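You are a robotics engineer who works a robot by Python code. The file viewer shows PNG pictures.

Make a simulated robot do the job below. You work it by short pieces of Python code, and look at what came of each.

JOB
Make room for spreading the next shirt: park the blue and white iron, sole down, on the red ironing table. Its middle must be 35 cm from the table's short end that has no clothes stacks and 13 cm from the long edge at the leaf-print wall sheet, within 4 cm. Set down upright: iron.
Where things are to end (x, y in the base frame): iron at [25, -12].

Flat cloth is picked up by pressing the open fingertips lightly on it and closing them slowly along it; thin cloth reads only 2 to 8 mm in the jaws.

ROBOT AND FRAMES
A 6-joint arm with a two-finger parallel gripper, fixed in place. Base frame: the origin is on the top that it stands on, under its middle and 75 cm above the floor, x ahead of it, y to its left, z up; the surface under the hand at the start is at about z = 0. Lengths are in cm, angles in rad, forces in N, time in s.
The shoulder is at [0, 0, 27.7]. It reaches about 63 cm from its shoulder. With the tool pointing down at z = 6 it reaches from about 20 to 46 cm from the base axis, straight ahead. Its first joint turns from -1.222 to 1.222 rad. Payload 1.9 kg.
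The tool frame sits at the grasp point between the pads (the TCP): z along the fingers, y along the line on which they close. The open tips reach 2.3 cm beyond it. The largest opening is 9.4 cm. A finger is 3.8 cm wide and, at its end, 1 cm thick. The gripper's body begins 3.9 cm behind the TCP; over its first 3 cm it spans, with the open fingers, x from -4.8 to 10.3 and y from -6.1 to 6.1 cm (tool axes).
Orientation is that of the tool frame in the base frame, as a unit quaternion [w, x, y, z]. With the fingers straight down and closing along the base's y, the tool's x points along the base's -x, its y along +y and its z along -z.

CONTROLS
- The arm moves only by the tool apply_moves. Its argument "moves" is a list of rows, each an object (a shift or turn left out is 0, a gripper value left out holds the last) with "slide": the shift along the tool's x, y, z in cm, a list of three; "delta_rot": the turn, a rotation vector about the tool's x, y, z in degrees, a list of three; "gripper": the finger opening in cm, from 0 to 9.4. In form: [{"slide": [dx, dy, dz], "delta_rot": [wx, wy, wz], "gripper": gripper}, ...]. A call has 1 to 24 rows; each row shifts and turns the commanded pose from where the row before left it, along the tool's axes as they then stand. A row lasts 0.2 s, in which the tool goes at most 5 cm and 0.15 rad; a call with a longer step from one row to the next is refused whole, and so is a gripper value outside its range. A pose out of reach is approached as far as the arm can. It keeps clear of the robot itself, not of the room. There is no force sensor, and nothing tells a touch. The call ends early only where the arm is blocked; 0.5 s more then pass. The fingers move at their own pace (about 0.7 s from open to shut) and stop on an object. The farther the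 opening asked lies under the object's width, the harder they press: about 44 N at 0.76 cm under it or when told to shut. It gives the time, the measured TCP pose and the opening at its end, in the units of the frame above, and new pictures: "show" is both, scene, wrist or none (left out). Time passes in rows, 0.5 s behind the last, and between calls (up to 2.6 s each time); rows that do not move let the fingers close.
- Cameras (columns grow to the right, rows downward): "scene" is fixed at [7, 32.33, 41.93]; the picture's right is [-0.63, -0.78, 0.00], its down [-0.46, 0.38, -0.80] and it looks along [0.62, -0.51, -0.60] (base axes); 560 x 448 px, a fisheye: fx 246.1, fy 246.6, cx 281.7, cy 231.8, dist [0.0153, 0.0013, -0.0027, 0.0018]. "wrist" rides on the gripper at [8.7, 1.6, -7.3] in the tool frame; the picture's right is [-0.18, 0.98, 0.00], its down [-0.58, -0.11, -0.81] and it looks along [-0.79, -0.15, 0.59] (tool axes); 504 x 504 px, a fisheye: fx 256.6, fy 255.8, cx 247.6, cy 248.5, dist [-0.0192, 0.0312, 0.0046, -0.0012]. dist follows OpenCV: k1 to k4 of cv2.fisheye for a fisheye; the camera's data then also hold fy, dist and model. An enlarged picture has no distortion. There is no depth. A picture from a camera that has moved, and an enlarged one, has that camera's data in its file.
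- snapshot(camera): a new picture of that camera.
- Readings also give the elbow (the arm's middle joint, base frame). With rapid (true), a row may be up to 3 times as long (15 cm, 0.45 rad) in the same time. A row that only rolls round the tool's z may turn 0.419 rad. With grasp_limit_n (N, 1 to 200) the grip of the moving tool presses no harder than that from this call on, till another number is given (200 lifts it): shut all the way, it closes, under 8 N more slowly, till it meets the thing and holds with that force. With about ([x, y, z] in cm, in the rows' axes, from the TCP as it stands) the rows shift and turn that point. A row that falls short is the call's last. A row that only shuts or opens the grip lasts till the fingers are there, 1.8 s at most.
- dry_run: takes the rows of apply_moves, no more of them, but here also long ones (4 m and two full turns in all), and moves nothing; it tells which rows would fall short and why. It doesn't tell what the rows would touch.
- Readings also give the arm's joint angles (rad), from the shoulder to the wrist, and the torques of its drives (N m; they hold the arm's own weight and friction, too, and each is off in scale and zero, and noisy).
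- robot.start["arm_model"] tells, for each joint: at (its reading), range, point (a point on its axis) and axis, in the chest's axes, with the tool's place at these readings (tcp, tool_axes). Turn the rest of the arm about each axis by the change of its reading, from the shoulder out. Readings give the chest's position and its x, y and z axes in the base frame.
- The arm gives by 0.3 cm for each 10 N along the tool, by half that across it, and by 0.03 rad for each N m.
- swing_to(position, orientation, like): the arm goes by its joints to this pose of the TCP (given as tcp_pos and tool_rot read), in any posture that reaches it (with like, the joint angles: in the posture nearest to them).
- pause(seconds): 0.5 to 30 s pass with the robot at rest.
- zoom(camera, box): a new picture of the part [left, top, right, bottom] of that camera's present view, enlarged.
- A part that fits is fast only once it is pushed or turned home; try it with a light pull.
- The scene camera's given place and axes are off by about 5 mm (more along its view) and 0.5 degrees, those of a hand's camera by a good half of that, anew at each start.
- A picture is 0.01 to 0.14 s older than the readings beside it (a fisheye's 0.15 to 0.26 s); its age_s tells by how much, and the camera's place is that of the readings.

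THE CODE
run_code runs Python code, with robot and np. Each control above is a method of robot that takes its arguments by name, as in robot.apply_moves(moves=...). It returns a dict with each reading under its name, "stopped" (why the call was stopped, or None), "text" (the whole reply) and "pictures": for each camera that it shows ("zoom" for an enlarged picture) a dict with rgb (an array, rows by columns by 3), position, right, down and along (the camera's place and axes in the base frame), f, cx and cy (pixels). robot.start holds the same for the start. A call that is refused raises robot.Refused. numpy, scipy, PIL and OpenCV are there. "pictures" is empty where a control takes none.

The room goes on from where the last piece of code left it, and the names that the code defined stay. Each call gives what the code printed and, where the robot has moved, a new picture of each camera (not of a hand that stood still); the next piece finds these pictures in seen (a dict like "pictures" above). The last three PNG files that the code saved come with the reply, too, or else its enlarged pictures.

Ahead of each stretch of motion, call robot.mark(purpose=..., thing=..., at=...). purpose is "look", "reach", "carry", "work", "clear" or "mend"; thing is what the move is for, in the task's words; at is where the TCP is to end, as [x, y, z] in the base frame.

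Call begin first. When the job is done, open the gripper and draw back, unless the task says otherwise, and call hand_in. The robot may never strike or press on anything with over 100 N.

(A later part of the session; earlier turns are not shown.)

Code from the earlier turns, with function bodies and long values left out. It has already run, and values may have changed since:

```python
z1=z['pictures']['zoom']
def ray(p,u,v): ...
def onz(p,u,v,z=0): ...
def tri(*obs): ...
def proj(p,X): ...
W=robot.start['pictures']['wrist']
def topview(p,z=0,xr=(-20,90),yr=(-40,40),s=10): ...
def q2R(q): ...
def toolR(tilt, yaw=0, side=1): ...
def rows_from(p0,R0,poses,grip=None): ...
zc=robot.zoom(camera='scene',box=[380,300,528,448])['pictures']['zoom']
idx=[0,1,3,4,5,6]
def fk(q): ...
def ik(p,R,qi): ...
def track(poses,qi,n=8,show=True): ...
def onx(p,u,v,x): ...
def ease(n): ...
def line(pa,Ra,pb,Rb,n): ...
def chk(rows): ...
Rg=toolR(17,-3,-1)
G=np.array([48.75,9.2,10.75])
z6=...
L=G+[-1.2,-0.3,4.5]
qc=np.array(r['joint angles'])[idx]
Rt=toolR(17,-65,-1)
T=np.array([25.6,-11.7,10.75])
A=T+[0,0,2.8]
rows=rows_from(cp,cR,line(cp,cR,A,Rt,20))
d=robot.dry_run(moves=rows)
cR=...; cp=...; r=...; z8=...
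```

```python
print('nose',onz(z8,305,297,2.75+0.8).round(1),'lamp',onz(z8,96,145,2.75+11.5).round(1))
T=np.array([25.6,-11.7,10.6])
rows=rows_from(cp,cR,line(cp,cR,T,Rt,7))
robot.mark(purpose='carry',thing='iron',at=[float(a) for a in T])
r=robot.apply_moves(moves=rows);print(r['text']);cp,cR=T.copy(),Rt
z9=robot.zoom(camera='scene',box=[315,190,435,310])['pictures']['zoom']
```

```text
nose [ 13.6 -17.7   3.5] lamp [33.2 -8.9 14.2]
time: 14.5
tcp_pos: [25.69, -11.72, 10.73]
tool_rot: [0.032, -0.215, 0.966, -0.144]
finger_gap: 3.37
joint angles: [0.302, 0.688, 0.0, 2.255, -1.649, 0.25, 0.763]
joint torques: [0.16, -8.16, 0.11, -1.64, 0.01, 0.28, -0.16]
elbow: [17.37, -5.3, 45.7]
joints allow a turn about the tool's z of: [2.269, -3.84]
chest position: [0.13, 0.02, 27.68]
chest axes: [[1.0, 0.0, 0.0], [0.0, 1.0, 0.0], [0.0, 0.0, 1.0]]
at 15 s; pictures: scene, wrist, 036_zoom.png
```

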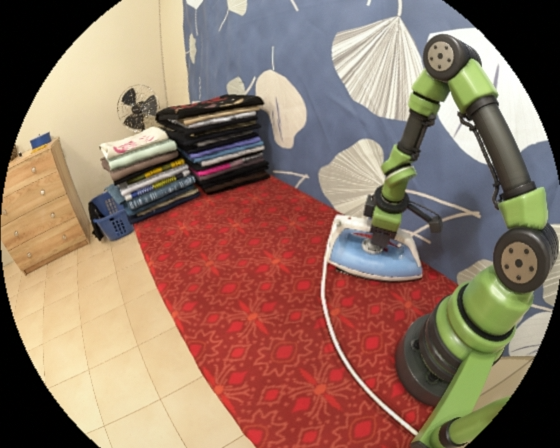

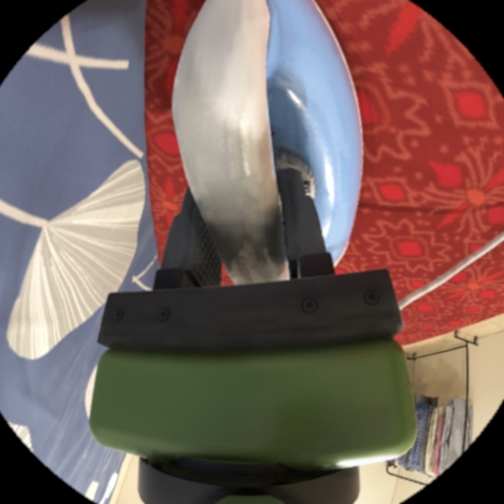

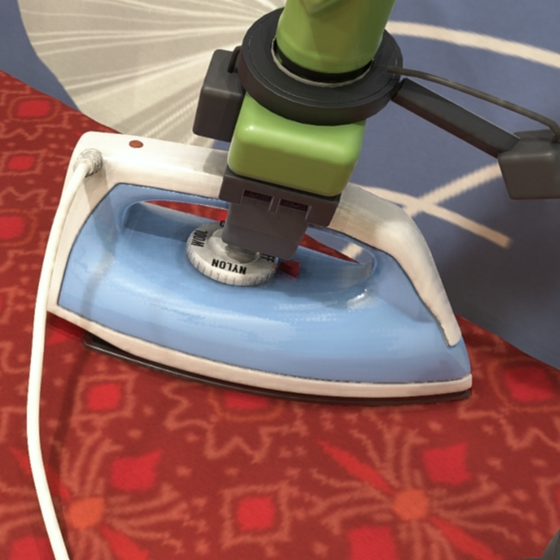

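```python
B1=T-Rt.apply([0,0,5.5]);B2=B1+[0,0,8]
# smooth curve: along the fingers first, then up
pts=[]
for s in ease(11):
    pts.append(((1-s)**2*T+2*s*(1-s)*(T-Rt.apply([0,0,7]))+s*s*B2,Rt))
rows=rows_from(cp,cR,pts,grip=[7.0]*6+[9.4]*5)
print(chk(rows));d=robot.dry_run(moves=rows);print(d['text'])
if 'every row' in d['text']:
    robot.mark(purpose='clear',thing='iron',at=[float(a) for a in B2])
    r=robot.apply_moves(moves=[{'gripper':7.0}]+rows);print(r['text']);cp,cR=B2.copy(),Rt
    z10=robot.zoom(camera='scene',box=[315,190,435,310])['pictures']['zoom']
    z11=robot.zoom(camera='wrist',box=[140,0,400,260])['pictures']['zoom']
```

```text
(np.float64(1.6502926802430196), np.float64(0.0))
every row is in reach
time: 17.8
tcp_pos: [24.9, -10.42, 23.84]
tool_rot: [0.032, -0.214, 0.966, -0.144]
finger_gap: 9.36
joint angles: [0.258, 0.204, 0.0, 2.157, -0.579, 0.726, -0.579]
joint torques: [0.41, -5.85, 0.23, -2.93, -0.09, -0.11, -0.15]
elbow: [7.3, -1.83, 52.16]
joints allow a turn about the tool's z of: [3.491, -2.443]
chest position: [0.13, 0.02, 27.68]
chest axes: [[1.0, 0.0, 0.0], [0.0, 1.0, 0.0], [0.0, 0.0, 1.0]]
at 18 s; pictures: scene, wrist, 040_zoom.png, 041_zoom.png
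```

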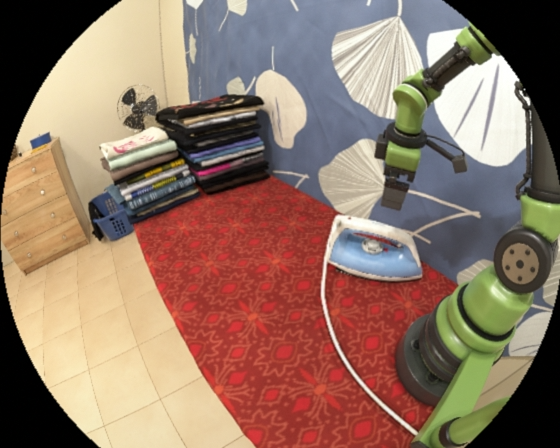

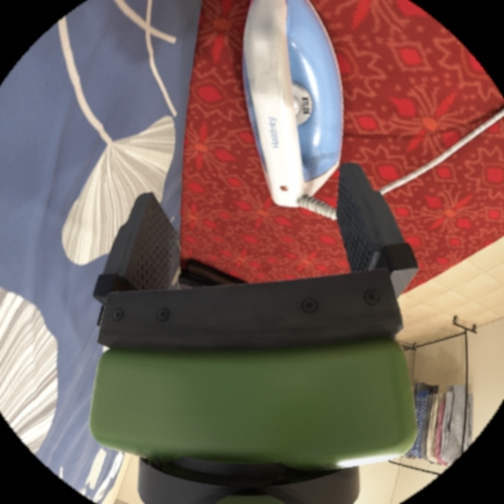

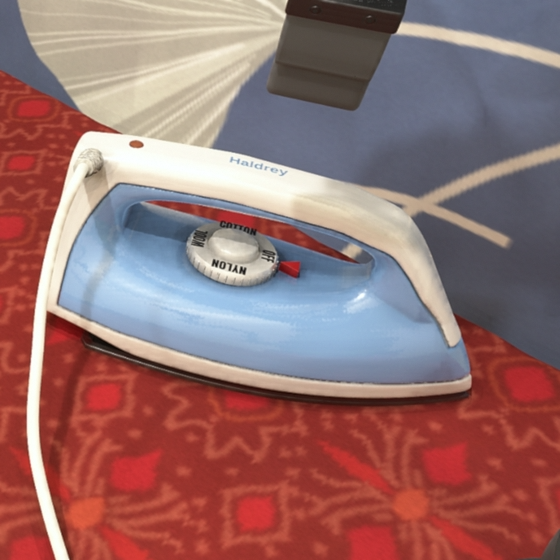

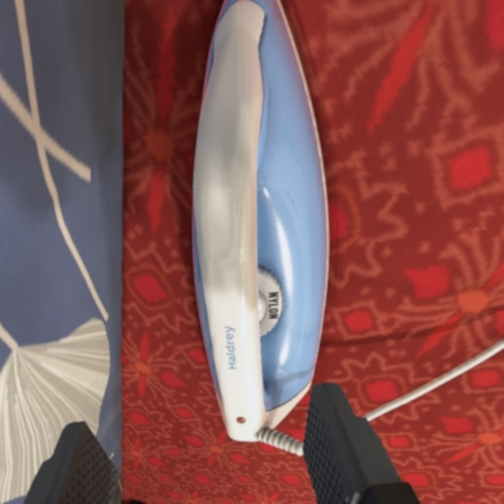

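```python
lamp,e=tri((z10,136,144),(z11,241,420));logo,e2=tri((z10,259,165),(z11,230,347))
nose=onz(z10,470,396,0.2)
u=(lamp-nose)[:2];u/=np.linalg.norm(u)
heel=lamp[:2]+u*3.7
print(lamp,e,logo,e2,nose,heel,'middle',(heel+nose[:2])/2)
print('short end',onz(zc,215,420).round(1),onz(zc,185,555).round(1))
print('long edge',onz(W,215,80).round(1))
```

```text
[32.52 -8.29 11.95] [0.04, 0.04] [ 26.48 -11.24  12.49] [0.04, 0.04] [ 13.33 -17.82   0.2 ] [35.83 -6.64] middle [ 24.58 -12.23]
short end [-10.1  18.2   0. ] [-10.   24.8   0. ]
long edge [ 25.2 -24.6   0. ]
at 18 s; pictures: none, as the robot has not moved
```

Request:
hand_in()

```text
Handed in.
```

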